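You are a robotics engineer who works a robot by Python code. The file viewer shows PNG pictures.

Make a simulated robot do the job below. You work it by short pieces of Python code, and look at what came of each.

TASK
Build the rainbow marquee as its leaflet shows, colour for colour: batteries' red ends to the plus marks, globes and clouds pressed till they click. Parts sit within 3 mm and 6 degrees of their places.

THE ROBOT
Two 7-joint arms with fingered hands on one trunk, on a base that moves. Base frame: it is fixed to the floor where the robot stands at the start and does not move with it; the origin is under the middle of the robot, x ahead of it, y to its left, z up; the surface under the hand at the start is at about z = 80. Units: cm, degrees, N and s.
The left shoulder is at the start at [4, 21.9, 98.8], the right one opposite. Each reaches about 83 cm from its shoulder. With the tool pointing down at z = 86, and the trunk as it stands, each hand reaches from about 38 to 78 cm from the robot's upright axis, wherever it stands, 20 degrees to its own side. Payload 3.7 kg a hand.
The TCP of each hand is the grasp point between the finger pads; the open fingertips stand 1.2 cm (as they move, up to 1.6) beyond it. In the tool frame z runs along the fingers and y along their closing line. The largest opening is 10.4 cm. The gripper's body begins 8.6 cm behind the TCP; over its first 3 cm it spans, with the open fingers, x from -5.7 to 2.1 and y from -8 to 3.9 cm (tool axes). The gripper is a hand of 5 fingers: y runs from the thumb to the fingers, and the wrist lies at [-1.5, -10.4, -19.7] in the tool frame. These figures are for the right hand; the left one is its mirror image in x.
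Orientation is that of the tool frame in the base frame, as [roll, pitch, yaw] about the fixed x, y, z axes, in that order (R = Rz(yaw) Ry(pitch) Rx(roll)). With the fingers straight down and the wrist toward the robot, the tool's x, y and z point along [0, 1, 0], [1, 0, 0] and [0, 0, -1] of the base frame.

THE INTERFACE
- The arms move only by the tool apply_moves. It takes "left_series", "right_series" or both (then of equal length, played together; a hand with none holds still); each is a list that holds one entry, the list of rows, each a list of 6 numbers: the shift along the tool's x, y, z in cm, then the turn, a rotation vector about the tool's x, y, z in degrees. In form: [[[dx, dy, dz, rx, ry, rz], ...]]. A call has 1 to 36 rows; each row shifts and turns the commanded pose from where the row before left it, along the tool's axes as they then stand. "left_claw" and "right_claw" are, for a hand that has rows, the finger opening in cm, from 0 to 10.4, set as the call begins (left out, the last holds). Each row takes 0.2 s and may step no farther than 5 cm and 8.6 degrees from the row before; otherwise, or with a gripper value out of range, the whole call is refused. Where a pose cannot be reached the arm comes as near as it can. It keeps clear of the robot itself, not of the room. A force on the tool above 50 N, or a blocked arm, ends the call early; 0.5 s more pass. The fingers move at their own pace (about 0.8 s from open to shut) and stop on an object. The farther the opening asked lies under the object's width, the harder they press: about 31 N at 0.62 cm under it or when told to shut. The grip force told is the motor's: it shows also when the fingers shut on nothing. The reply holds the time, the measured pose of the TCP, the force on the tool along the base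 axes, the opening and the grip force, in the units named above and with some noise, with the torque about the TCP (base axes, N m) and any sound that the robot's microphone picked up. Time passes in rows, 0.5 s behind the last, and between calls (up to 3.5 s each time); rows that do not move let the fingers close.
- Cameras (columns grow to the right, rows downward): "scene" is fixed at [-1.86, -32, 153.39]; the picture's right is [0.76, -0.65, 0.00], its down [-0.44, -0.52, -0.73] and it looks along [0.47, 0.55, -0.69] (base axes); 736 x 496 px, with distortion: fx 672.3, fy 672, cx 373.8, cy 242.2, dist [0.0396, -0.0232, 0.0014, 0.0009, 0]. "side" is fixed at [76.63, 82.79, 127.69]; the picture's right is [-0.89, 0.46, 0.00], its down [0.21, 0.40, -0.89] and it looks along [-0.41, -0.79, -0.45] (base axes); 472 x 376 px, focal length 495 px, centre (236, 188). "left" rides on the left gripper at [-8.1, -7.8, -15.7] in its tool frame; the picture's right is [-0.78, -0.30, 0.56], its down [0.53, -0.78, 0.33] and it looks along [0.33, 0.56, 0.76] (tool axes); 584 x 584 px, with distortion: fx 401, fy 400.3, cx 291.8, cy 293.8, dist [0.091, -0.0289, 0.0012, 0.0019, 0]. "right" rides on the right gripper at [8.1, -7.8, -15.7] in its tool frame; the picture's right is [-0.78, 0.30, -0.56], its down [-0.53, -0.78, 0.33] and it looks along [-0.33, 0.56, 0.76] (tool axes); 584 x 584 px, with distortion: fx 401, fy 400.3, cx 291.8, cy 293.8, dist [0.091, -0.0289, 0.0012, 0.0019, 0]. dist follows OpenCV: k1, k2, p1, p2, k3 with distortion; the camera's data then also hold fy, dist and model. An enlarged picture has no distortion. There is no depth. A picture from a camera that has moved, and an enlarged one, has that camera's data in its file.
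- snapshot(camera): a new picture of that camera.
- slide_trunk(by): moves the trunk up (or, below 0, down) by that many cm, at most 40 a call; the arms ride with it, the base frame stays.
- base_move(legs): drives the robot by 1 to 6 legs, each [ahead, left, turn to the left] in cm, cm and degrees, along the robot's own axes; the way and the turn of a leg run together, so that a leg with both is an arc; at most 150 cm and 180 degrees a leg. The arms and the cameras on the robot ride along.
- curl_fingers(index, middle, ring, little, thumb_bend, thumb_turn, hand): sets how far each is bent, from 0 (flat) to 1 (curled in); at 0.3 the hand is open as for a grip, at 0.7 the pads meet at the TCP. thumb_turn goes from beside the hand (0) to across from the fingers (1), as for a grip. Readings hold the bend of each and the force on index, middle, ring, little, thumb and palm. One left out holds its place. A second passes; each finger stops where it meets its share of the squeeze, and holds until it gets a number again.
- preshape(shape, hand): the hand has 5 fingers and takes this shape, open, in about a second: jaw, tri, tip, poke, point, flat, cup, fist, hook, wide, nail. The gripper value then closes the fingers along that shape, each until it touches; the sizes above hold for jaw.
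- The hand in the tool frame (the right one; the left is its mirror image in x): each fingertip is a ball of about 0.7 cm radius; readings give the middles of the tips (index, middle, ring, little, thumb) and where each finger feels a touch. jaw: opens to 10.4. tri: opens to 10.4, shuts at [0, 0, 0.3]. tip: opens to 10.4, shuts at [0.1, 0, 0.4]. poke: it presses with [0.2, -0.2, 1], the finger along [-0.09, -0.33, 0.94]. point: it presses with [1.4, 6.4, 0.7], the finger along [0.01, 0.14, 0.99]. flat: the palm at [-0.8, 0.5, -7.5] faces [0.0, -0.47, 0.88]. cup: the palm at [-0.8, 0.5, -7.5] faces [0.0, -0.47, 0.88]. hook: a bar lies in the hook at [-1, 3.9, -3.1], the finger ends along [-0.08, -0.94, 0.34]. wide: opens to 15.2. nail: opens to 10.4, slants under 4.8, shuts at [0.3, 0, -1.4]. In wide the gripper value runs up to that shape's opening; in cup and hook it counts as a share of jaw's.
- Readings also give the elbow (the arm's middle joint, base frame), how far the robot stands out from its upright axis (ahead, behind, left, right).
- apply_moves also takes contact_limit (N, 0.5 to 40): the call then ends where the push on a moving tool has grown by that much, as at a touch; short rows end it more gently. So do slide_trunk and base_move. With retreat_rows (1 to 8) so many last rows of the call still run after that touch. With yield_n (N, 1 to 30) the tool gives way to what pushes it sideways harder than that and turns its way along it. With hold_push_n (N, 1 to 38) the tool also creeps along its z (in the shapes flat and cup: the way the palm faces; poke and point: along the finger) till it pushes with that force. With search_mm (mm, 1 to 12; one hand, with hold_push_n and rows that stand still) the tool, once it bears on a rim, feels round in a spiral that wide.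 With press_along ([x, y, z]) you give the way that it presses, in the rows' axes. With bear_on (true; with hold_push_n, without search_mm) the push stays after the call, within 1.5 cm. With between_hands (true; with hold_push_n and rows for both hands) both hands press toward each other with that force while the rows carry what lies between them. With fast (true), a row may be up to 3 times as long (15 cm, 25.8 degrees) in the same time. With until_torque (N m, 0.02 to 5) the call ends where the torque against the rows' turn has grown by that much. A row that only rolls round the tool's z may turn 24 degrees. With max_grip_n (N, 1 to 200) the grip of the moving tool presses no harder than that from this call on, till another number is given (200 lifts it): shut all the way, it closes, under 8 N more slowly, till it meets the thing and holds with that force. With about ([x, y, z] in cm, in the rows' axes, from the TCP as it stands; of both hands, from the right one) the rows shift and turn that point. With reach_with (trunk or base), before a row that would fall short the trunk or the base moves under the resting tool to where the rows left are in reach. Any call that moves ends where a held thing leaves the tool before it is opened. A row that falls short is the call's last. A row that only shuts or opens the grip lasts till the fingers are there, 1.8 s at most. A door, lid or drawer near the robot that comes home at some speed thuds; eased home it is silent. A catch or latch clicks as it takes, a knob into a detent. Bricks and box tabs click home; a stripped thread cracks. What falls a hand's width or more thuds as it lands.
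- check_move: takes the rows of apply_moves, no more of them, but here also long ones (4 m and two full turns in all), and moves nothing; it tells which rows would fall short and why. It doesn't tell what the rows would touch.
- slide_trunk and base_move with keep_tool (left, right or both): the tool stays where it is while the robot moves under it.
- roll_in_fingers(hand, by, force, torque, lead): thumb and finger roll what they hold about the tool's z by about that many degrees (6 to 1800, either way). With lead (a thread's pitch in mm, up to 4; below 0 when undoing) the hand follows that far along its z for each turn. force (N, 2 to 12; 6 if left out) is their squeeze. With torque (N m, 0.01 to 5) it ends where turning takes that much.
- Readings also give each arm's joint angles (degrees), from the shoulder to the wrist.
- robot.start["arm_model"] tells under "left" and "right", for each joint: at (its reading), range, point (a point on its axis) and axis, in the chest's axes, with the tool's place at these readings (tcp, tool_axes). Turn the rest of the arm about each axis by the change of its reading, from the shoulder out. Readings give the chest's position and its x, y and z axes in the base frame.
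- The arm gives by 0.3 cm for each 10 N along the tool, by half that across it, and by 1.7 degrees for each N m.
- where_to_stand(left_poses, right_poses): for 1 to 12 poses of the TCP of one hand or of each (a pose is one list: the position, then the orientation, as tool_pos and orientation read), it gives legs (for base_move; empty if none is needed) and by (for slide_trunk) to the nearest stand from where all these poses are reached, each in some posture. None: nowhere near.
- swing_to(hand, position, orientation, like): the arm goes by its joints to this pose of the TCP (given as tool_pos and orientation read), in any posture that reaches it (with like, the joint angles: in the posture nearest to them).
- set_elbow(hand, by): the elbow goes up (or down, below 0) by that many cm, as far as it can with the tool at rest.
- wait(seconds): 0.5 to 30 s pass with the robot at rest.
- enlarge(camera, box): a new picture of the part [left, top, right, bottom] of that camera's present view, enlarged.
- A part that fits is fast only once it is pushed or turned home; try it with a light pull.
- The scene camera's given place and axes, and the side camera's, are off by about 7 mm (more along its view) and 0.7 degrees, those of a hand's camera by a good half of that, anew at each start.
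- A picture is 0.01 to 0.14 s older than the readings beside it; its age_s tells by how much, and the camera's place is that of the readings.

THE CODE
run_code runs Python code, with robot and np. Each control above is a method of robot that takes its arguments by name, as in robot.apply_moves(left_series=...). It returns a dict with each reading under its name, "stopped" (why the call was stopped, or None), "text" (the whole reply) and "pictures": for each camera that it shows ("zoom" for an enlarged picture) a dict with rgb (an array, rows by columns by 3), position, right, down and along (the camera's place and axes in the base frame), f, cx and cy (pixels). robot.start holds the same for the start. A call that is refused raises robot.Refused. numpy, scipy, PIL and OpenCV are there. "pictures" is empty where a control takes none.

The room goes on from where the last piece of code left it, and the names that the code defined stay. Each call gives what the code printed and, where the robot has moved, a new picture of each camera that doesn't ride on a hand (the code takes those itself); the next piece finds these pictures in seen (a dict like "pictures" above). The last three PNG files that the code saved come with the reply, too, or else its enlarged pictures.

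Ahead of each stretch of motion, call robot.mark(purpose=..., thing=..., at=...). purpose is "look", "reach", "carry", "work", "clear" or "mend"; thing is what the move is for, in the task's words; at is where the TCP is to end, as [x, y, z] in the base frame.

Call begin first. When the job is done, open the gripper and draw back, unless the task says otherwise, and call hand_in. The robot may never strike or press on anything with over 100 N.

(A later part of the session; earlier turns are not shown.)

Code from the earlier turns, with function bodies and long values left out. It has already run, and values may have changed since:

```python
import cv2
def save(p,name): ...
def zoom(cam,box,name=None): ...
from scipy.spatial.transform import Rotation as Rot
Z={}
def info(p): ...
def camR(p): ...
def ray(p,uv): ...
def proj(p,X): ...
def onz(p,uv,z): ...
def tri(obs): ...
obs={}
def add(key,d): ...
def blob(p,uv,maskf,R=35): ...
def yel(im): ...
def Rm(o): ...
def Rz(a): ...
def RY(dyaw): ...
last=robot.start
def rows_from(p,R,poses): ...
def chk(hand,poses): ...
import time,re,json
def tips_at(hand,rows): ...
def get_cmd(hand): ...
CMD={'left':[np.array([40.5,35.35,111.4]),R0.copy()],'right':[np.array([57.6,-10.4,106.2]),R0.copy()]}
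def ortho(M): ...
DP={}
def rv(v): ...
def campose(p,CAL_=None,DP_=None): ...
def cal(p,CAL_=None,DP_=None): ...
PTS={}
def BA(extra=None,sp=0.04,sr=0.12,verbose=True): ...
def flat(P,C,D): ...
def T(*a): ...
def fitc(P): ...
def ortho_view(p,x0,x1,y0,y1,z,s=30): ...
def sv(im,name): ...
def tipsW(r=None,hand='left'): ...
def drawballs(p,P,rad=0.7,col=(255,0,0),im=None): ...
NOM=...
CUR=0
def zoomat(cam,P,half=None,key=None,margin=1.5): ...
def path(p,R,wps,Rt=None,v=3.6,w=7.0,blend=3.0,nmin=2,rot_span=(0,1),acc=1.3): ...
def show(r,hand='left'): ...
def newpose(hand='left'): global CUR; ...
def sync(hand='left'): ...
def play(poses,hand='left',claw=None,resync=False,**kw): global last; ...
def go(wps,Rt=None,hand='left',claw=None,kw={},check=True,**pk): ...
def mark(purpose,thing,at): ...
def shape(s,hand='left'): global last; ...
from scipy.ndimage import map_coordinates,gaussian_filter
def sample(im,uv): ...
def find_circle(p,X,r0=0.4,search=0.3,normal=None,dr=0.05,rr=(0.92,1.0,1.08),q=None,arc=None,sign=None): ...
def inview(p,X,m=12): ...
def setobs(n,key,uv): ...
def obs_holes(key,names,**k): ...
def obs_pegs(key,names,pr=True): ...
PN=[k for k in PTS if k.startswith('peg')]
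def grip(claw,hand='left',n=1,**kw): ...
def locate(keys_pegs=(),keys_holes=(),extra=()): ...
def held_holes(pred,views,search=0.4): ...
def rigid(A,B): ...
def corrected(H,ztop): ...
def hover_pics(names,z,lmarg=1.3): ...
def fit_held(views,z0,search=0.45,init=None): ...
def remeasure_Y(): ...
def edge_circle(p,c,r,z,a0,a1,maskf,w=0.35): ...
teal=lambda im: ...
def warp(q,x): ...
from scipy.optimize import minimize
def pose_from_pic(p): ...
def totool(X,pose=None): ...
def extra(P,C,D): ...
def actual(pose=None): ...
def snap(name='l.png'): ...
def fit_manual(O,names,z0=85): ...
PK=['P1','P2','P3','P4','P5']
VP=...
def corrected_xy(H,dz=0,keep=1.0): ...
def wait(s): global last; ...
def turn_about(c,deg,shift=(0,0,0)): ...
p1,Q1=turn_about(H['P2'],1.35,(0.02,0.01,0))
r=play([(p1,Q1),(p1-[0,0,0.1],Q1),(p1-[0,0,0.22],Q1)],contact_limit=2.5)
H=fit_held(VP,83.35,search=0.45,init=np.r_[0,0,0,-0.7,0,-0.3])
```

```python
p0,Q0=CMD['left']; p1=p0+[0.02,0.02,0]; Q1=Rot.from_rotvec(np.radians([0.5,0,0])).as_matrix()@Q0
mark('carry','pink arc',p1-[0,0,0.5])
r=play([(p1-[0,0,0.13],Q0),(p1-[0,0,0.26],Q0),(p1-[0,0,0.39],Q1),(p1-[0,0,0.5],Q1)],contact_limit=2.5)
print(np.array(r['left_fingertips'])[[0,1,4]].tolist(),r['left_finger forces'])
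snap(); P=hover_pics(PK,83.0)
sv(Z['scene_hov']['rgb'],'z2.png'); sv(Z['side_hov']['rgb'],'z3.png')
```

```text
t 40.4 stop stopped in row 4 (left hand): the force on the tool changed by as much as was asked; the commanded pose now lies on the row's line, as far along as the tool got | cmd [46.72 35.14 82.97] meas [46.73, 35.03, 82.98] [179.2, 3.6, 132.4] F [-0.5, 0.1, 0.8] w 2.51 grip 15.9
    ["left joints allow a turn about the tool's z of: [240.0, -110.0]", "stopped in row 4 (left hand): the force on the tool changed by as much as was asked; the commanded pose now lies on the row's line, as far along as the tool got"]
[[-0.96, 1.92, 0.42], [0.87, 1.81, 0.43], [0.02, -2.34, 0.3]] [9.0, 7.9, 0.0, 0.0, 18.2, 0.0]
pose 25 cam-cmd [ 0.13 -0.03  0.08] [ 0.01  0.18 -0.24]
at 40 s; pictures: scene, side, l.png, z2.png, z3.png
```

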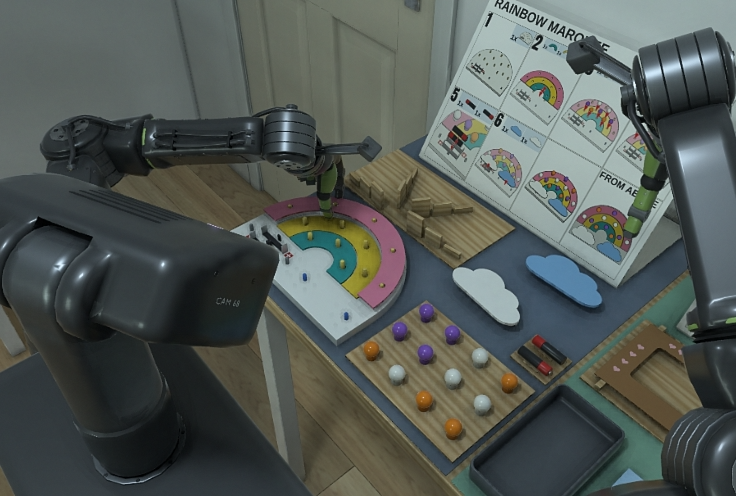

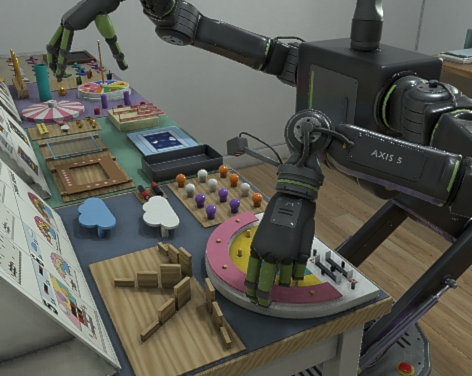

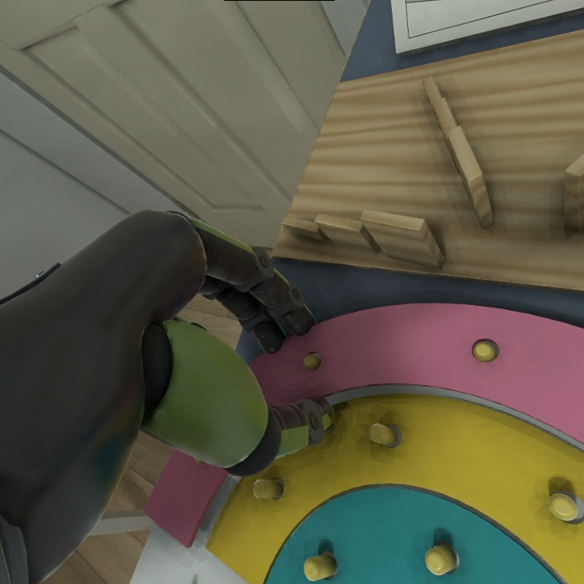

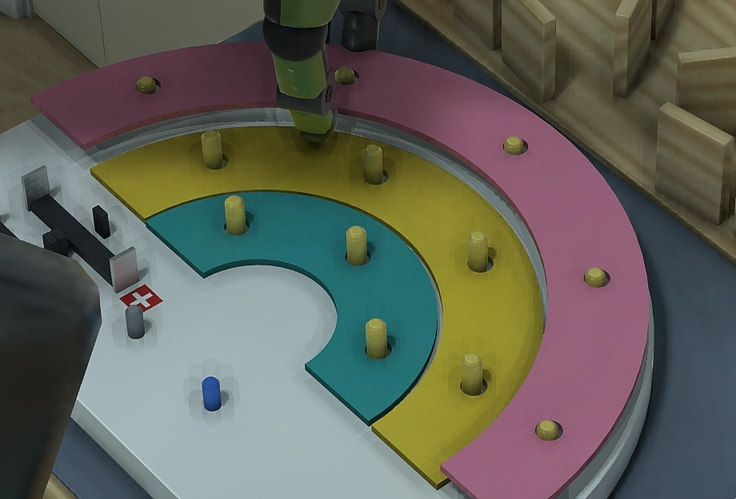

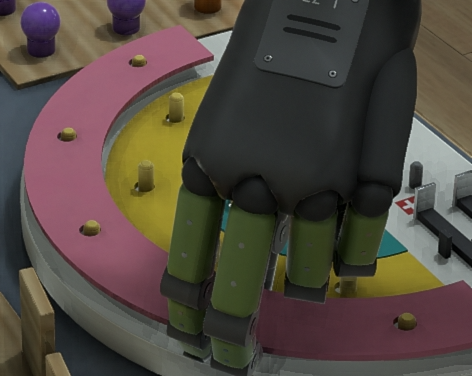

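```python
GN=[k for k in PTS if re.fullmatch(r'g\d\d',k)]
for key,ns in (('sc_gA',['g00','g01','g10','g11','g20','g21']),('sc_gB',['g02','g03','g12','g13','g22','g23'])):
    zoomat('scene',[PTS[n] for n in ns],key=key,margin=2)
zoomat('side',[PTS[n] for n in ('g00','g10','g11')],key='si_gA',margin=2)
for n in ('g00','g10','g20','g21'):
    print(n,[find_circle(Z['sc_gA'],PTS[n],r0=r0,search=0.1,normal='cam',arc=(-30,210),rr=(0.97,1,1.03),dr=0.03)[1:3] for r0 in (1.0,1.1,1.2)])
sv(Z['si_gA']['rgb'],'z1.png'); sv(Z['sc_gA']['rgb'],'z2.png')
def seg_d(a,b,P):
    ab=b-a; t=np.clip(((P-a)@ab)/(ab@ab),0,1); return np.linalg.norm(P-a-t[:,None]*ab,axis=1)
def clearance(c,yaw,spheres,op=0.0):
    u=np.array([np.cos(np.radians(yaw)),np.sin(np.radians(yaw)),0]); w=np.array([-u[1],u[0],0]); z=np.array([0,0,1.])
    caps=[]
    for s in (-0.9,0.9):
        t=c+w*s+u*(1.9+op)+0.15*z; d=t+u*1.3+0.35*z; p=d+u*1.4+2.1*z; caps+=[(t,d,0.72),(d,p,0.8)]
    t=c-u*(2.2+op)+0.2*z; caps+=[(t,t-u*0.5+1.9*z,0.9)]
    S=np.array(spheres)
    return min((seg_d(a,b,S[:,:3])-S[:,3]-r).min() for a,b,r in caps)
ZG=83.85
def obst(placed,me):
    return [np.r_[PTS['peg'+n][:2],ZG,1.1] if n in placed else np.r_[PTS['peg'+n][:2],82.8,0.33] for n in [k[3:] for k in PN] if n!=me]
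yaws=np.arange(-60,61,10); print('   ',yaws)
placed=[]
for n in ['T1','T2','T3','Y1','Y2','Y3','Y4','P1','P2','P3','P4','P5']:
    print(n,np.array([clearance(np.r_[PTS['peg'+n][:2],ZG],y,obst(placed,n)) for y in yaws])); placed.append(n)
print('tray',np.array([clearance(PTS['g11'],y,[np.r_[PTS[k],1.1] for k in GN if k!='g11'],0.4) for y in yaws]))
```

```text
g00 [(np.float64(6.930520308896905), 1.03), (np.float64(6.219210340438726), 1.067), (np.float64(4.782957658759794), 1.164)]
g10 [(np.float64(6.7766636691738995), 1.03), (np.float64(6.17382500224863), 1.067), (np.float64(3.544706243494853), 1.2)]
g20 [(np.float64(6.103746799002688), 1.03), (np.float64(5.513588733600483), 1.067), (np.float64(3.9557686294192957), 1.164)]
g21 [(np.float64(8.926294040295282), 1.03), (np.float64(8.61313705442358), 1.067), (np.float64(3.4737137862986436), 1.164)]
    [-60 -50 -40 -30 -20 -10   0  10  20  30  40  50  60]
T1 [1.15 0.92 0.91 1.11 1.48 1.72 1.53 1.39 1.12 0.85 0.58 0.45 0.54]
T2 [0.38 0.45 0.64 0.67 0.75 1.03 1.43 1.02 0.75 0.68 0.84 0.78 0.67]
T3 [ 0.53  0.45  0.59  0.86  1.13  1.4   1.27  0.77  0.23 -0.22 -0.51 -0.5  -0.21]
Y1 [ 0.2   0.54  0.9   1.26  1.63  1.78  1.41  1.03  0.65  0.28 -0.07 -0.36 -0.54]
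Y2 [1.3  1.22 1.35 1.33 1.22 1.21 1.07 0.71 0.4  0.16 0.04 0.06 0.21]
Y3 [0.2  0.05 0.03 0.16 0.4  0.72 1.07 1.22 1.22 1.34 1.34 1.22 0.85]
Y4 [-0.53 -0.35 -0.05  0.29  0.67  1.05  1.43  1.19  0.79  0.55  0.57  0.53  0.18]
P1 [-0.73 -0.22  0.29  0.67  1.01  1.38  1.74  2.1   1.83  1.45  1.07  0.7   0.34]
P2 [0.96 1.33 1.68 1.96 1.73 1.6  1.59 1.64 1.26 0.91 0.59 0.36 0.23]
P3 [1.2  0.98 0.86 0.87 0.99 1.23 1.52 1.21 0.99 0.86 0.86 0.98 1.21]
P4 [0.23 0.36 0.6  0.92 1.27 1.65 1.59 1.61 1.74 1.97 1.65 1.31 0.94]
P5 [ 0.34  0.7   1.08  1.46  1.84  2.07  1.71  1.35  0.98  0.64  0.26 -0.26 -0.76]
tray [-0.04  0.52  0.44 -0.1  -0.48 -0.52 -0.23 -0.54 -0.46 -0.06  0.5   0.47 -0.07]
at 40 s; pictures: z1.png, z2.png
```

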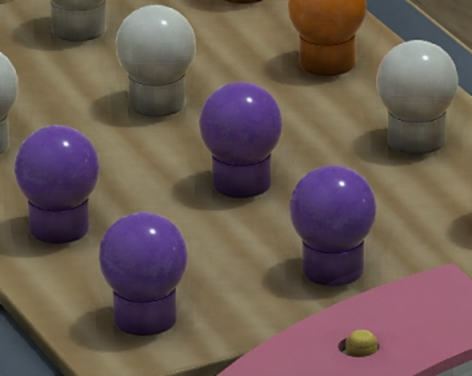

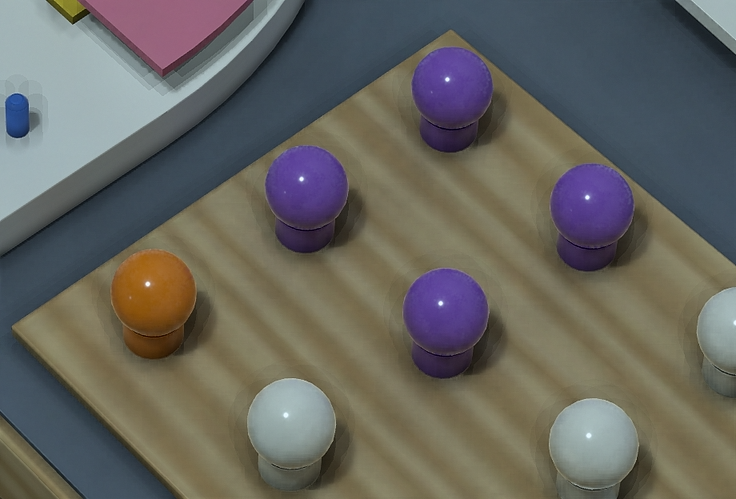

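```python
p0,Q0=CMD['left']
mark('clear','pink arc',p0+[0,0,4])
r=play([(p0+[0,0,0.1],Q0)]*3,claw=4.4)
print(r['left_fingertips'])
if r['left_width']>3.8:
    g=PTS['g00']+[0,0,0.5]
    p0=CMD['left'][0]
    r=go([p0+[0,0,3.5]],v=2.0,nmin=3) if False else None
    mark('reach','purple globe',g)
    poses=path(*CMD['left'],[p0+[0,0,6.0],g+[0,0,6.5],g+[0,0,2.8]],RY(-5),blend=[3,2.5],rot_span=(0.1,0.9))
    print(chk('left',poses)['text'][:60],len(poses))
    r=play(poses[:4]) if False else None
p=zoomat('scene',np.array([PTS[n] for n in PN]),margin=2.5); sv(p['rgb'],'z2.png')
p=zoomat('side',np.array([PTS[n] for n in PN]),margin=2.5); sv(p['rgb'],'z3.png')
```

```text
t 41.4 stop None | cmd [46.72 35.14 83.07] meas [46.77, 35.13, 83.08] [179.2, 3.6, 132.4] F [0.3, 0.3, -0.1] w 4.28 grip 0.0
    ["left joints allow a turn about the tool's z of: [240.0, -110.0]"]
[[-0.85, 2.9, 0.49], [0.89, 2.97, 0.37], [2.54, -0.56, -6.01], [3.7, -0.66, -6.52], [-0.02, -3.13, 0.26]]
every row is in reach
left fingertips at the last pose, as n 12
at 41 s; pictures: scene, side, z2.png, z3.png
```

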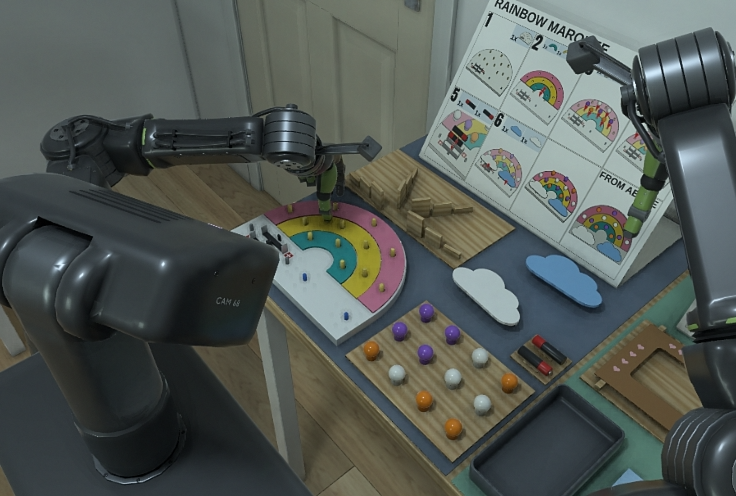

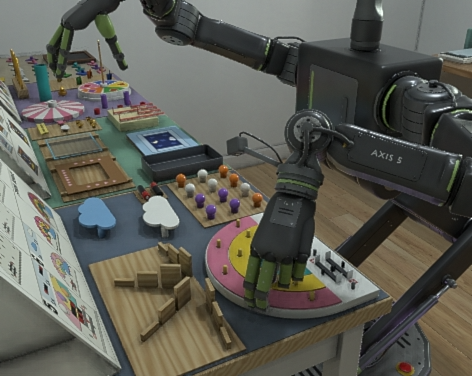

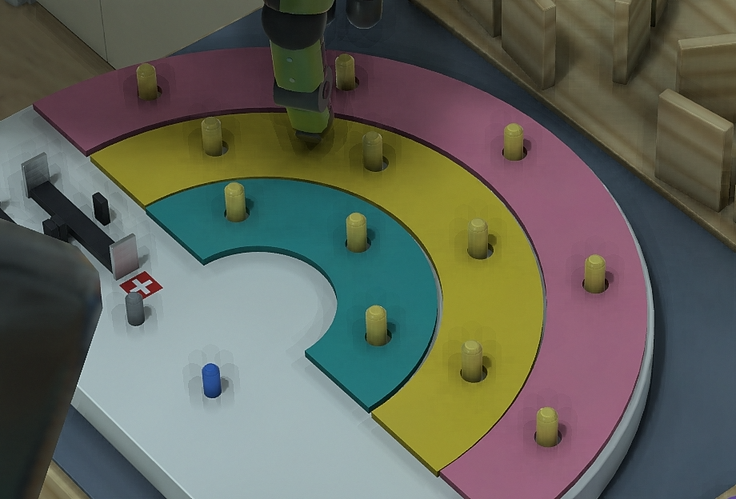

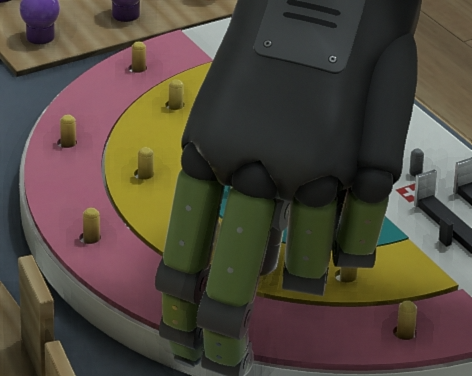

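```python
r=play(poses,claw=2.9)
print(r['left_fingertips'])
p=snap()
F=tipsW()[[0,1,4]]
for i,c in enumerate(('scene','side')):
    p=zoomat(c,np.vstack([F,PTS['g00']]),margin=3.5); sv(p['rgb'],f'z{i+2}.png')
```

```text
t 44.8 stop None | cmd [43.3   9.2  85.49] meas [43.37, 9.21, 85.47] [179.7, 0.1, 84.9] F [0.4, -0.3, 0.3] w 2.89 grip 0.2
    ["left joints allow a turn about the tool's z of: [230.0, -130.0]"]
[[-0.97, 2.14, 0.42], [0.85, 2.25, 0.45], [2.55, -0.73, -5.54], [3.69, -0.88, -6.22], [-0.05, -2.19, 0.28]]
pose 27 cam-cmd [0.24 0.03 0.09] [-0.01 -0.3  -0.03]
at 45 s; pictures: scene, side, l.png, z2.png, z3.png
```

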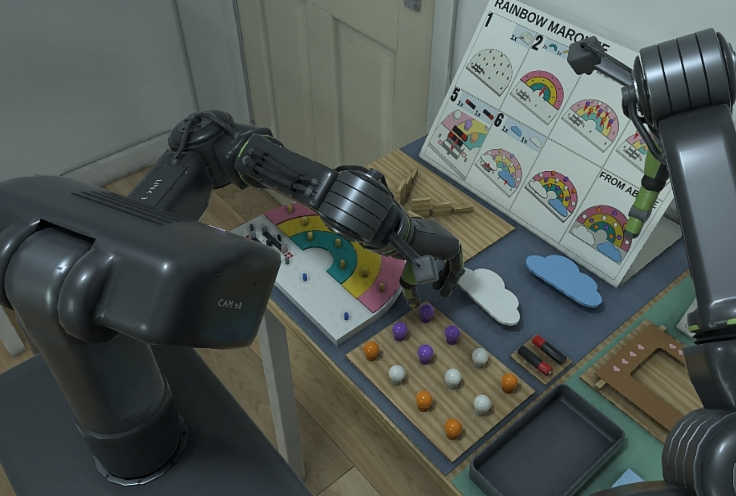

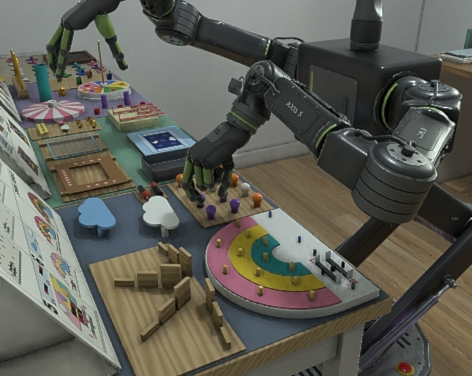

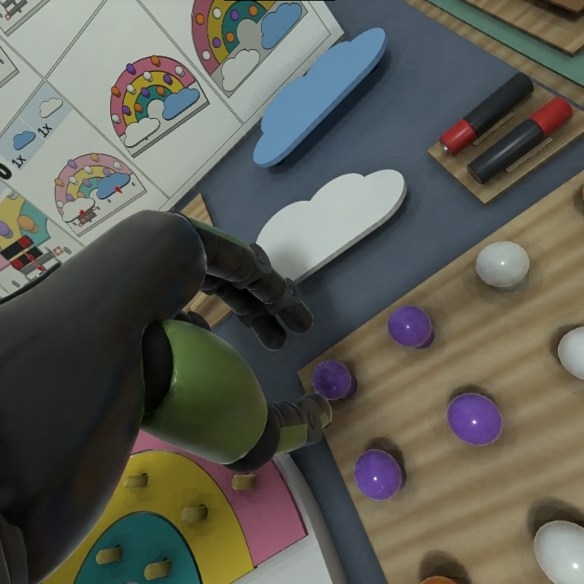

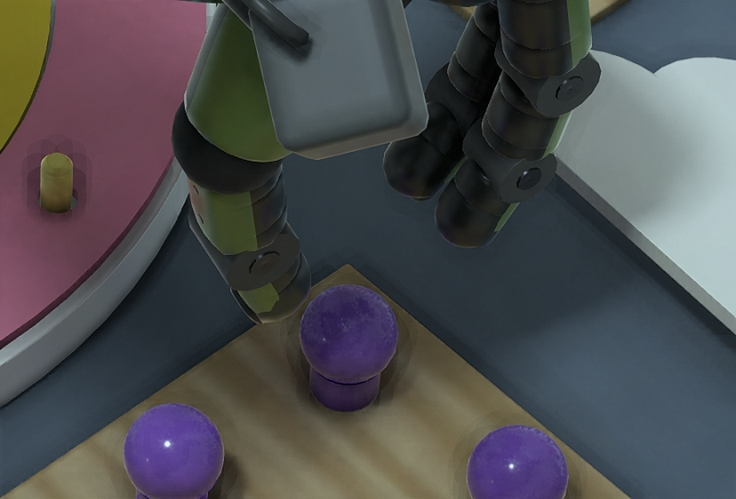

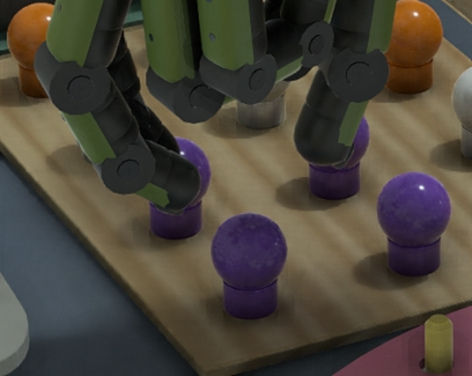

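```python
k=f'l{CUR}'
zoomat('left',[PTS[n] for n in ('g00','g01','g10','g11','g02')],key=k+'_g',margin=1.8)
def obs_globes(key,names,arc=None,search=0.3,pr=True):
    p=Z[key]; im=None
    for n in names:
        if not inview(p,PTS[n],30): continue
        uv,s,r,C=find_circle(p,PTS[n],r0=1.05,search=search,normal='cam',arc=arc,rr=(0.985,1,1.015),dr=0.04)
        if pr: print(key,n,C-PTS[n],round(s,1),round(r,3))
        setobs(n,key,uv); im=drawballs(p,C,r,im=im)
    return im
for n in GN: obs[n]=[o for o in obs[n] if o[0]!='sc_glob']
obs_globes('sc_gA',['g00','g01','g10','g11','g20','g21'],arc=(-40,220),search=0.12)
obs_globes('sc_gB',['g02','g03','g12','g13','g22','g23'],arc=(-40,220),search=0.12)
obs_globes('si_glob',GN,arc=(-30,210),search=0.12,pr=False)
im=obs_globes(k+'_g',['g00','g01','g10','g11','g02']); sv(im,'z1.png')
BA(extra,sp=0.05,sr=0.05)
for n in GN: print(n,PTS[n])
zoomat('left',[[49,13,82],[49,1,82],[54,1,82],[62,7,82],[60,-5,82]],key='l27_cloud',margin=1.5); sv(Z['l27_cloud']['rgb'],'z2.png')
zoomat('left',[[47,-3,81],[47,-9,81],[52,-3,81],[52,-9,81]],key='l27_batt',margin=1.0); sv(Z['l27_batt']['rgb'],'z3.png')
```

```text
sc_gA g00 [-0.01  0.01  0.  ] 7.5 1.034
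sc_gA g01 [-0.01 -0.01 -0.01] 7.4 1.034
sc_gA g10 [-0.02 -0.02 -0.03] 7.3 1.034
sc_gA g11 [-0.03 -0.03 -0.03] 7.5 1.034
sc_gA g20 [-0.01 -0.01 -0.01] 6.6 1.034
sc_gA g21 [-0.02 -0.05 -0.03] 9.7 1.05
sc_gB g02 [-0.02 -0.04 -0.03] 8.7 1.05
sc_gB g03 [-0.03 -0.03 -0.03] 6.7 1.034
sc_gB g12 [-0.03 -0.01 -0.02] 9.2 1.05
sc_gB g13 [-0.04 -0.04 -0.03] 9.5 1.05
sc_gB g22 [-0.02 -0.04 -0.03] 6.6 1.034
sc_gB g23 [-0.04 -0.03 -0.03] 6.6 1.034
l27_g g00 [0.17 0.   0.08] 6.8 1.05
l27_g g01 [0.17 0.   0.08] 6.7 1.034
l27_g g10 [ 0.19 -0.03  0.02] 7.4 1.05
l27_g g11 [ 0.2  -0.01  0.03] 7.6 1.034
l27_g g02 [0.17 0.02 0.07] 8.6 1.05
scene [ 0.23  0.27  0.1  -0.51  0.17 -0.29] +- [0.19 0.16 0.17 0.09 0.09 0.11]
side [-0.12  0.34  0.05  0.16 -0.32 -0.04] +- [0.14 0.1  0.12 0.06 0.08 0.11]
left [ 0.01 -0.11 -0.05 -0.24  0.03 -0.12] +- [0.06 0.08 0.08 0.07 0.08 0.1 ]
pose 0 [ 0.02 -0.01 -0.05  0.    0.   -0.01]
pose 1 [-0.03  0.08 -0.06  0.01  0.    0.05]
pose 2 [ 0.1   0.   -0.02  0.01  0.   -0.02]
pose 4 [ 0.01 -0.05  0.02 -0.   -0.01 -0.01]
pose 7 [ 0.04  0.07  0.05  0.   -0.    0.  ]
pose 10 [ 0.07 -0.    0.05 -0.01 -0.01  0.02]
pose 11 [-0.02 -0.02 -0.04 -0.    0.01 -0.02]
pose 12 [-0.02 -0.01  0.04 -0.01 -0.01  0.01]
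pose 14 [-0.08 -0.06  0.   -0.    0.   -0.  ]
pose 27 [-0.12 -0.    0.   -0.    0.   -0.01]
{'sc_base': 0.005, 'si_base': 0.006, 'l_base': 0.005, 'l1_peg': 0.01, 'l2_peg': 0.013, 'l4_peg': 0.006, 'l10_a': 0.006, 'l11_a': 0.009, 'l12_a': 0.005, 'l1_arc': 0.005, 'l_arc': 0.005, 'sc_arc': 0.004, 'si_arc': 0.004, 'l7_arc': 0.005, 'l10_arc': 0.005, 'l11_arc': 0.005, 'l12_arc': 0.007, 'l14_arc': 0.016, 'l2_arc': 0.005, 'l4_arc': 0.007, 'sc_gA': 0.004, 'si_glob': 0.007, 'l27_g': 0.006, 'sc_gB': 0.007, 'sc1_tip': 0.003, 'si1_tip': 0.001, 'l1_tip': 0.003}
g00 [43.4   9.21 82.18]
g01 [43.4   4.2  82.18]
g02 [43.39 -0.79 82.17]
g03 [43.38 -5.8  82.18]
g10 [38.41  9.22 82.17]
g11 [38.41  4.21 82.17]
g12 [38.38 -0.79 82.18]
g13 [38.38 -5.79 82.18]
g20 [33.39  9.22 82.18]
g21 [33.38  4.22 82.18]
g22 [33.38 -0.78 82.18]
g23 [33.38 -5.79 82.18]
at 45 s; pictures: z1.png, z2.png, z3.png
```

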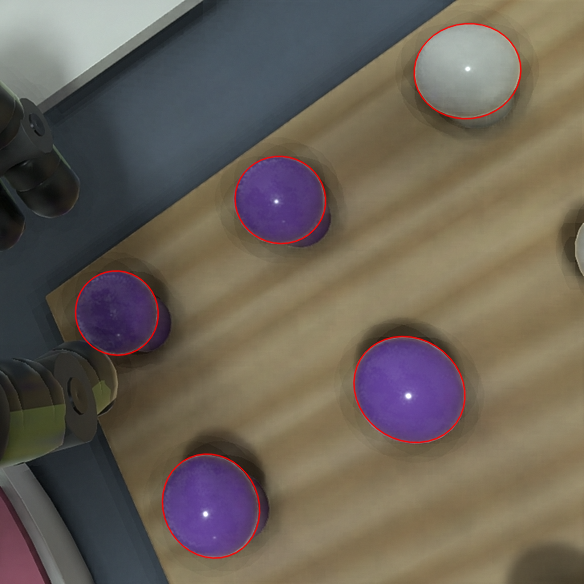

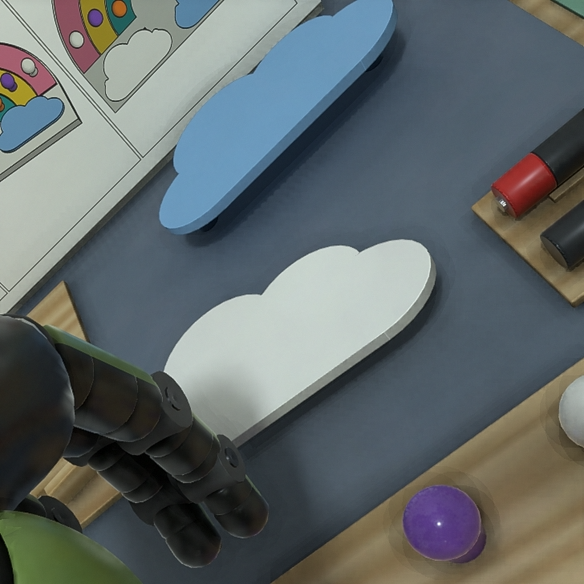

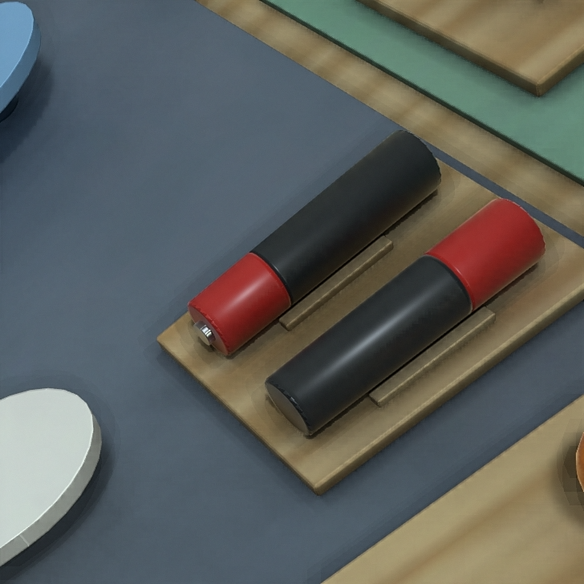

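```python
print('notch w2',T(('sc_cloud',(265,241)),('l27_cloud',(262,294))),'w3',T(('sc_cloud',(314,324)),('l27_cloud',(359,251))))
print('notch b1',T(('sc_cloud',(433,118)),('l27_cloud',(177,173))),'b2',T(('sc_cloud',(572,174)),('l27_cloud',(253,73))))
ZC=T(('sc_cloud',(265,241)),('l27_cloud',(262,294)))[0][2]
sv(np.hstack([ortho_view(Z['sc_cloud'],47,67,-5,13,ZC,32),ortho_view(Z['si_cloud'],47,67,-5,13,ZC,32)]),'z1.png')
```

```text
notch w2 (array([54.51,  4.86, 82.58]), [0.02, 0.02]) w3 (array([52.97,  1.32, 82.56]), [0.01, 0.01])
notch b1 (array([63.83,  5.05, 82.49]), [0.07, 0.07]) b2 (array([65.29, -0.01, 82.51]), [0.01, 0.01])
at 45 s; pictures: z1.png
```

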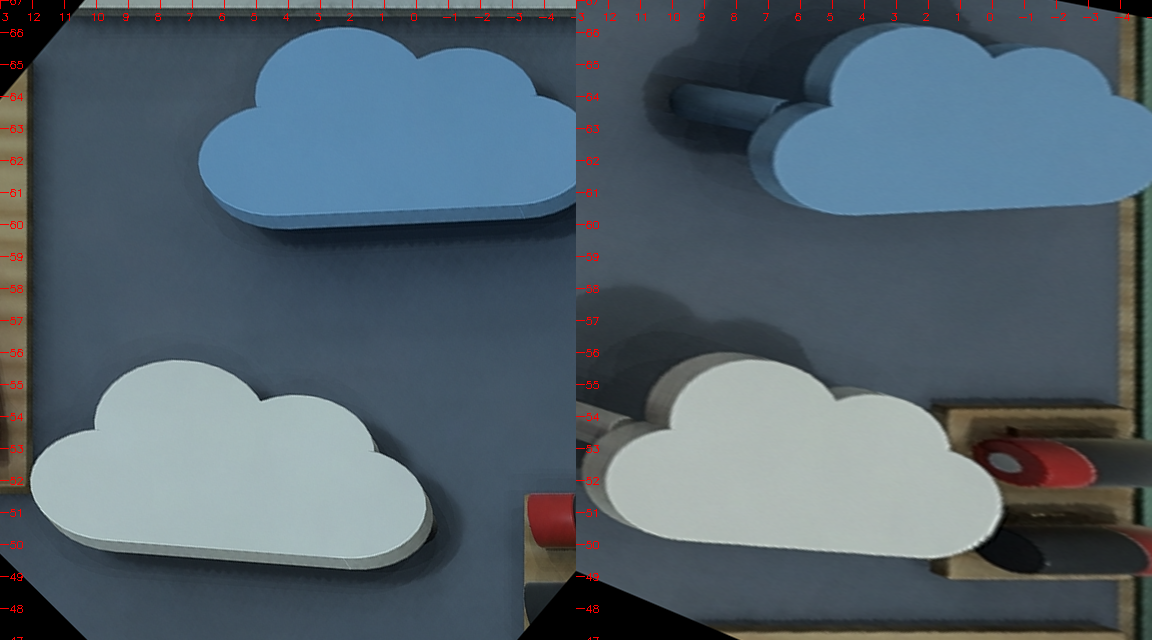

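```python
OFF=np.array([0.1,0.03,0.1])
def gpose(n,yaw):
    u=np.array([np.cos(np.radians(yaw)),np.sin(np.radians(yaw)),0]); w=np.array([-u[1],u[0],0])
    return PTS[n]+[0,0,0.53]-0.15*u+0.05*w-OFF
g=gpose('g00',-5)
mark('reach','purple globe',g)
r=go([g],v=1.5,kw=dict(contact_limit=4))
snap(None)
if not r['stopped']:
    r=grip(0,max_grip_n=7)
print(r.get('left_touch'))
p=snap()
for i,c in enumerate(('scene','side')):
    p=zoomat(c,PTS['g00'],margin=3.5); sv(p['rgb'],f'z{i+2}.png')
p=zoomat('left',PTS['g00'],margin=3.5); sv(p['rgb'],f'l.png')
```

```text
t 46.3 stop None | cmd [43.16  9.24 82.61] meas [43.27, 9.33, 82.5] [179.7, 0.1, 84.9] F [-0.3, -0.6, 0.2] w 2.89 grip 0.1
    ["left joints allow a turn about the tool's z of: [230.0, -130.0]"]
pose 28 cam-cmd [0.08 0.08 0.05] [-0.04 -0.28 -0.09]
t 47.4 stop None | cmd [43.16  9.24 82.61] meas [43.27, 9.34, 82.52] [179.7, 0.1, 84.9] F [1.3, -0.5, 0.7] w 1.29 grip 5.4
    ["left joints allow a turn about the tool's z of: [230.0, -130.0]"]
   tips [[-0.92, 1.34, 0.3], [0.92, 1.2, 0.45], [0.0, -1.63, 0.29]] [3.1, 1.5, 0.1, 0.1, 4.5, 0.0]
[[-0.7, 0.85, 0.39], [0.36, 0.79, 0.36], None, None, [-0.11, -0.96, 0.34]]
pose 29 cam-cmd [0.08 0.09 0.06] [-0.01 -0.27 -0.08]
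at 47 s; pictures: scene, side, z2.png, z3.png, l.png
```

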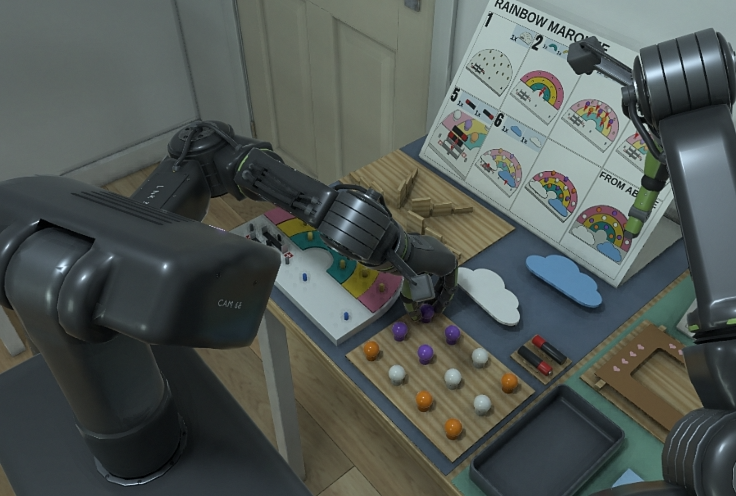

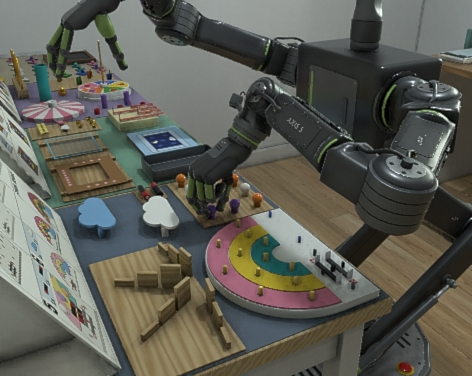

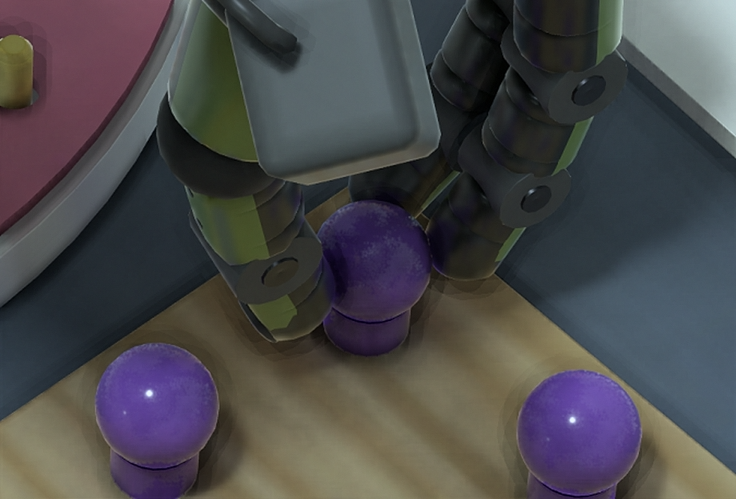

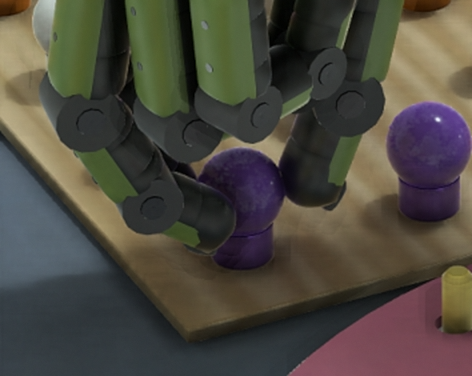

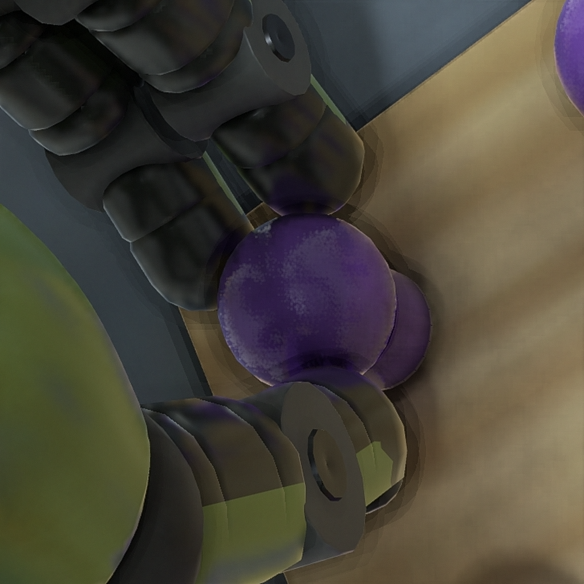

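```python
GP=dict(R=1.05,rn=0.72,L=1.84)
def globe_edges(o,c,ax,gp=GP):
    d=c-o; D=np.linalg.norm(d); d=d/D; R,rn,L=gp['R'],gp['rn'],gp['L']
    a=np.cross(d,ax); a/=np.linalg.norm(a); b=np.cross(a,d)     # b: up in the picture
    t=np.linspace(0,2*np.pi,60,endpoint=False); U=np.outer(np.cos(t),a)+np.outer(np.sin(t),b)
    P=[c+R*U*np.sqrt(1-(R/D)**2)-d*R*R/D]; N=[U]; W=[np.where((U@b<0)&(np.abs(U@a)*R<rn),0.3,1.0)]; K=[np.zeros(60)]
    f=np.cross(a,ax); f*=-np.sign(f@d)          # horizontal, toward the camera
    s=np.linspace(0.8,L,10)
    for sg in (1,-1):
        P.append(c-np.outer(s,ax)+sg*rn*a); N.append(np.tile(sg*a,(10,1))); W.append(np.ones(10)*1.5); K.append(np.ones(10))
    t=np.linspace(-np.pi/2,np.pi/2,24); V=np.outer(np.cos(t),f)+np.outer(np.sin(t),a); Tg=np.outer(-np.sin(t),f)+np.outer(np.cos(t),a)
    n=np.cross(Tg,d); n/=np.linalg.norm(n,axis=1)[:,None]; n*=np.sign((n*(V-ax)).sum(1))[:,None]
    P.append(c-L*ax+rn*V); N.append(n); W.append(np.ones(24)*1.5); K.append(np.ones(24))
    P,N,W,K=np.vstack(P),np.vstack(N),np.concatenate(W),np.concatenate(K)
    r=P-o; r/=np.linalg.norm(r,axis=1)[:,None]; miss=np.linalg.norm(np.cross(c-o,r),axis=1)
    W=np.where(K>0,W*np.clip((miss-R-0.02)/0.08,0,1),W)
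    return P,N,W
def occl(o,P,caps):
    """1 where the sight line to P is free of the capsules"""
    w=np.ones(len(P)); r=P-o; L=np.linalg.norm(r,axis=1); r=r/L[:,None]
    for a,b,rad in caps:
        for t in np.linspace(0,1,5):
            s=a+(b-a)*t-o; al=r@s; m=np.sqrt(np.maximum(s@s-al*al,0)); w[(m<rad)&(al<L+0.2)]=0
    return w
def finger_caps():
    p,R=actual(); F=np.array(last['left_fingertips'],float); caps=[]
    for i in (0,1):
        t=F[i]+[0,0.1,-0.1]; d=t+[0,1.25,-0.6]; pp=d+[0,1.3,-2.3]; caps+=[(t,d,0.7),(d,pp,0.8),(pp,pp+[0,-0.8,-3.5],0.9)]
    t=F[4]+[0,-0.05,-0.1]; j=t+[0,-0.7,-1.8]; caps+=[(t,j,0.85),(j,j+[0,-0.2,-3],0.95)]
    return [(p+R@a,p+R@b,r) for a,b,r in caps]
def axis_of(t): v=np.array([np.tan(np.radians(t[0])),np.tan(np.radians(t[1])),1.]); return v/np.linalg.norm(v)
def fit_globe(keys,c0,caps=(),t0=(0,0),fit_shape=False,draw='z1.png',wide=0.3):
    V=[(cal(Z[k]),Z[k]['rgb'].astype(float)) for k in keys]
    def mk(sig):
        out=[]
        for q,im in V:
            s=max(0.6,sig*q['f']/np.linalg.norm(c0-q['position'])); out.append(np.sqrt(gaussian_filter(im,(s,s,0))+4)*10)
        return out
    def score(x,ims,dr,occ):
        gp=dict(GP,rn=x[5],L=x[6]) if fit_shape else GP; tot=0
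        for (q,_),im,oc in zip(V,ims,occ):
            P,N,W=globe_edges(q['position'],x[:3],axis_of(x[3:5]*30),gp)
            g=np.linalg.norm(sample(im,proj(q,P+N*dr))-sample(im,proj(q,P-N*dr)),axis=1)
            tot+=(np.sqrt(np.minimum(g,60))*W*oc).sum()/max((W*oc).sum(),1)*oc.sum()/len(oc)
        return -tot
    x=np.r_[c0,np.array(t0)/30.]; 
    if fit_shape: x=np.r_[x,GP['rn'],GP['L']]
    for sig,dr,st in ((0.07,0.12,wide),(0.035,0.06,0.08),(0.015,0.035,0.04)):
        ims=mk(sig); occ=[occl(q['position'],globe_edges(q['position'],x[:3],axis_of(x[3:5]*30))[0],caps) for q,_ in V]
        s=minimize(score,x,args=(ims,dr,occ),method='Nelder-Mead',options=dict(initial_simplex=x+np.vstack([np.zeros(len(x)),np.eye(len(x))*st*np.r_[1,1,1,[0.5]*(len(x)-3)]]),xatol=0.002,fatol=1e-3,maxfev=500)); x=s.x
    ax=axis_of(x[3:5]*30); out=[]
    for (q,im),oc in zip(V,occ):
        im=np.ascontiguousarray(np.clip((im/255)**0.75*255,0,255).astype(np.uint8)); P,N,W=globe_edges(q['position'],x[:3],ax,dict(GP,rn=x[5],L=x[6]) if fit_shape else GP)
        for uv,w,o_ in zip(proj(q,P),W,oc):
            if w>0: cv2.circle(im,tuple(np.round(uv*16).astype(int).tolist()),16,(255,0,0) if o_ else (0,160,255),-1,cv2.LINE_AA,4)
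        cu=proj(q,x[:3]-[0,0,1])[0]; hw=int(3.2*q['f']/np.linalg.norm(x[:3]-q['position']))
        out.append(cv2.resize(cv2.getRectSubPix(im,(2*hw,2*hw),tuple(float(v) for v in cu)),(400,400),interpolation=cv2.INTER_AREA if hw>200 else cv2.INTER_CUBIC))
    if draw: sv(np.hstack(out),draw)
    return x[:3],ax,x[3:5]*30,x[5:],-s.fun
print(fit_globe(['sc_gA','si_gA','l27_g'],PTS['g10'],fit_shape=True,wide=0.1),PTS['g10'])
print(fit_globe(['sc_gA','si_gA','l27_g'],PTS['g01'],fit_shape=True,wide=0.1),PTS['g01'])
p0=CMD['left'][0].copy(); h=np.r_[PTS['pegT2'][:2]+p0[:2]-PTS['g00'][:2],85.75]
mark('carry','purple globe',h-[0,0,1.4])
r=go([p0+[0,0,5],np.r_[h[:2],87.8],h],RY(-5),blend=[2.5,1.8],kw=dict(max_grip_n=22),claw=0)
print(r['left_fingertips'],r['left_finger forces'],r.get('left_touch'))
p=snap()
```

```text
(array([38.4 ,  9.23, 82.16]), array([-0.01, -0.  ,  1.  ]), array([-0.36, -0.21]), array([0.73, 1.7 ]), np.float64(15.322552490453875)) [38.41  9.22 82.17]
(array([43.4 ,  4.21, 82.16]), array([ 0., -0.,  1.]), array([ 0.11, -0.07]), array([0.72, 1.72]), np.float64(14.831128542817519)) [43.4   4.2  82.18]
t 50.5 stop None | cmd [42.07 27.54 85.75] meas [42.1, 27.61, 85.71] [-179.8, 0.0, 85.0] F [0.0, -0.4, 0.0] w 1.02 grip 15.4
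    ["left joints allow a turn about the tool's z of: [210.0, -140.0]"]
[[-0.74, 1.42, 0.4], [0.95, 0.93, 0.25], [2.67, -0.47, -6.46], [3.69, -0.65, -7.02], [0.05, -1.4, 0.32]] [12.7, 9.6, 0.0, 0.0, 16.3, 0.0] [[-0.7, 0.99, 0.42], [0.57, 0.61, 0.59], None, None, [-0.03, -0.95, 0.33]]
pose 30 cam-cmd [ 0.17 -0.09  0.12] [ 0.12  0.12 -0.04]
at 51 s; pictures: scene, side, z1.png, l.png
```

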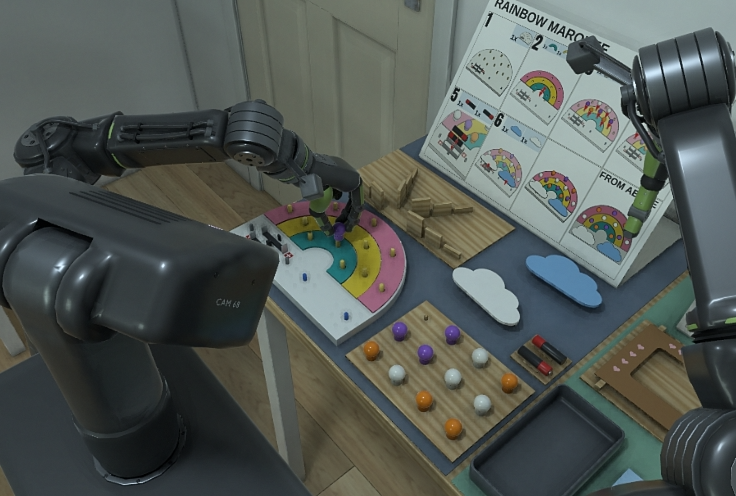

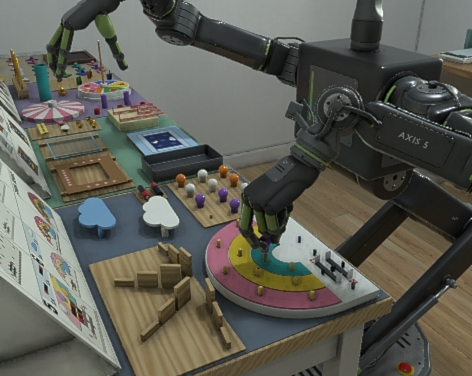

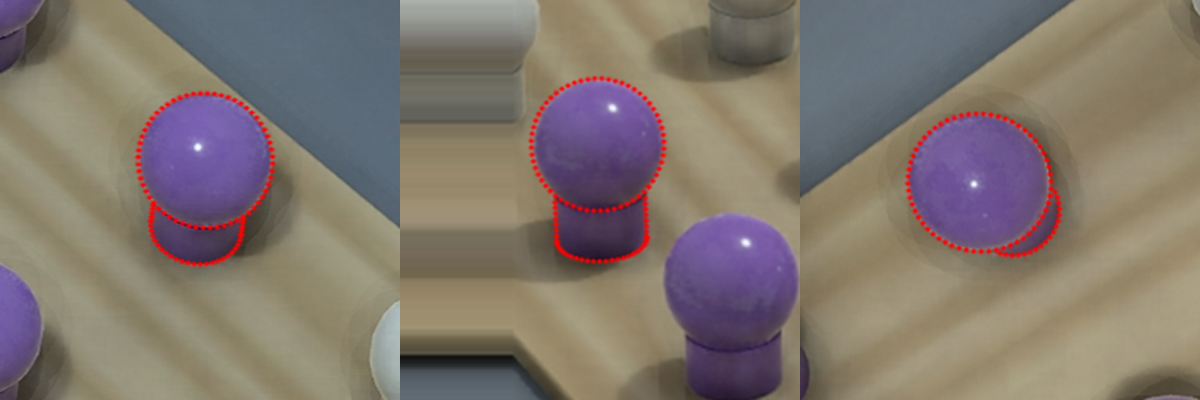

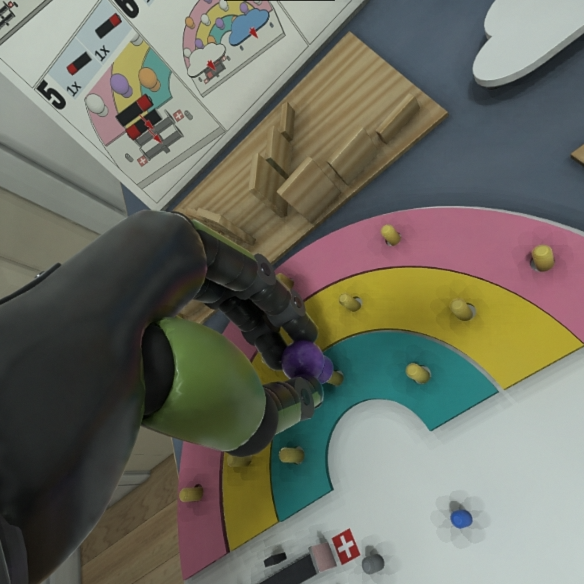

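```python
GP.update(L=1.72)
from scipy.spatial import ConvexHull
def sil(o,cloud,n=28):
    c=cloud.mean(0); d=c-o; D=np.linalg.norm(d); d/=D; a=np.cross(d,[0,0,1.]); a/=np.linalg.norm(a); b=np.cross(a,d)
    v=cloud-o; uv=np.c_[v@a,v@b]/(v@d)[:,None]*D; h=ConvexHull(uv).vertices; h=np.r_[h,h[0]]
    S=np.r_[0,np.cumsum(np.linalg.norm(np.diff(uv[h],axis=0),axis=1))]; s=np.linspace(0,S[-1],n,endpoint=False)
    P=np.c_[[np.interp(s,S,cloud[h,i]) for i in range(3)]].T
    f=lambda s:np.c_[[np.interp(s%S[-1],S,uv[h,i]) for i in range(2)]].T
    tg=f(s+0.03)-f(s-0.03); N=np.outer(tg[:,1],a)-np.outer(tg[:,0],b); N/=np.linalg.norm(N,axis=1)[:,None]
    return P,N
def rev(xy,prof):
    t=np.linspace(0,2*np.pi,36,endpoint=False)
    return np.vstack([np.c_[xy[0]+r*np.cos(t),xy[1]+r*np.sin(t),np.full(36,z)] for r,z in prof])
SEATED={}
CP={'grey1':T(('sc_base',(49,161)),('l_hold',(90,353)),('si_base',(452,251)))[0],'grey2':T(('sc_base',(203,306)),('l_hold',(487,197)),('si_base',(338,154)))[0],
    'blue1':T(('sc_base',(279,377)),('si_base',(293,116)))[0],'blue2':T(('sc_glob',(100,73)),('si_base',(207,42)))[0]}
print(CP,PTS['pegT2'])
def landmarks(o,skip=()):
    out=[]
    for k in PN:
        n=k[3:]; c=PTS[k]
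        if n in skip: continue
        if n in SEATED:
            P,N,W=globe_edges(o,SEATED[n],np.array([0,0,1.])); m=W[:60]>0.5; out.append((n,P[:60][m][::2],N[:60][m][::2]))
        else:
            P,N=sil(o,rev(c[:2],[(0.33,c[2]-0.3),(0.33,c[2]+0.56),(0.2,c[2]+0.76)])); m=P[:,2]>c[2]-0.25; out.append((n,P[m],N[m]))
    return out
def prep(p,sig,dist):
    s=max(0.6,sig*p['f']/dist); return np.sqrt(gaussian_filter(p['rgb'].astype(float),(s,s,0))+4)*10
def locate_edges(keys,lm,caps,draw=None,pr=True):
    DP[CUR]=np.zeros(6); V=[]
    for k in keys:
        q=cal(Z[k]); o=q['position']; L=lm(o); P=np.vstack([l[1] for l in L]); N=np.vstack([l[2] for l in L]); H,W=q['rgb'].shape[:2]
        uv=proj(q,P); ok=(uv[:,0]>15)&(uv[:,0]<W-15)&(uv[:,1]>15)&(uv[:,1]<H-15)&(occl(o,P,caps)>0)
        tl=totool(P); r0=proj(cal(dict(NOM['left'],pose=CUR)),P); ok&=~((r0[:,0]<275)&(r0[:,1]>200))
        if ok.sum(): V.append((q,P[ok],N[ok]))
    def score(x,ims,dr):
        t=0;n=0
        for (q,P,N),im in zip(V,ims):
            g=np.linalg.norm(sample(im,proj(q,P-x+N*dr))-sample(im,proj(q,P-x-N*dr)),axis=1); t+=np.sqrt(np.minimum(g,60)).sum(); n+=len(g)
        return -t/n+0.3*(x@x)
    x=np.zeros(3)
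    for sig,dr,st in ((0.05,0.09,0.12),(0.025,0.05,0.05),(0.012,0.03,0.03)):
        ims=[prep(q,sig,20) for q,_,_ in V]
        s=minimize(score,x,args=(ims,dr),method='Nelder-Mead',options=dict(initial_simplex=x+np.vstack([np.zeros(3),np.eye(3)*st]),xatol=0.002,fatol=1e-4)); x=s.x
    DP[CUR]=np.r_[x,0,0,0]
    if pr: print('located',x,'score',round(-s.fun,2),'n',sum(len(v[1]) for v in V),'actual-cmd',actual()[0]-CMD['left'][0])
    if draw:
        out=[]
        for q,P,N in V:
            im=np.ascontiguousarray(q['rgb'].copy())
            for uv in proj(q,P-x): cv2.circle(im,tuple(np.round(uv*16).astype(int).tolist()),14,(255,0,0),-1,cv2.LINE_AA,4)
            out.append(im)
        sv(np.hstack(out),draw)
def zbox(box,key):
    p=zoom('left',box); p['cam']='left'; p['pose']=CUR; Z[key]=p; return p
def measure_globe(n,gt=np.array([0,0,0.45]),t0=(0,0)):
    snap(None); zbox([270,200,584,514],'lw'); 
    p,R=actual(); c0=p+R@gt
    locate_edges(['lw'],landmarks,finger_caps()+[(c0,c0-[0,0,1.4],1.15)],draw='z2.png')
    p,R=actual(); c0=p+R@gt
    for c in ('scene','side','left'): zoomat(c,c0-[0,0,1.0],margin=3.3,key=c+'_g')
    caps=finger_caps()+[(v,v,1.05) for v in SEATED.values()]
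    c,ax,t,_,s=fit_globe(['scene_g','side_g','left_g'],c0,caps,t0,wide=0.2)
    b=c-GP['L']*ax; print('centre',c,'tool',totool(c),'tilt',t,'bottom',b,'peg-bottom',PTS['peg'+n][:2]-b[:2],'score',round(s,1))
    return c,ax
c,ax=measure_globe('T2',np.array([-0.15,0,0.45]))
```

```text
{'grey1': array([34.42, 39.32, 82.19]), 'grey2': array([34.4 , 29.71, 82.18]), 'blue1': array([34.41, 25.32, 82.17]), 'blue2': array([34.37, 15.71, 82.17])} [42.31 27.51 82.36]
pose 30 cam-cmd [ 0.17 -0.09  0.12] [ 0.12  0.12 -0.04]
located [-0.01  0.15 -0.22] score 4.95 n 114 actual-cmd [ 0.16  0.05 -0.11]
centre [42.37 27.32 85.29] tool [-0.26  0.17  0.35] tilt [ 0.17 -0.51] bottom [42.36 27.34 83.57] peg-bottom [-0.05  0.17] score 10.9
at 51 s; pictures: z2.png, z1.png
```

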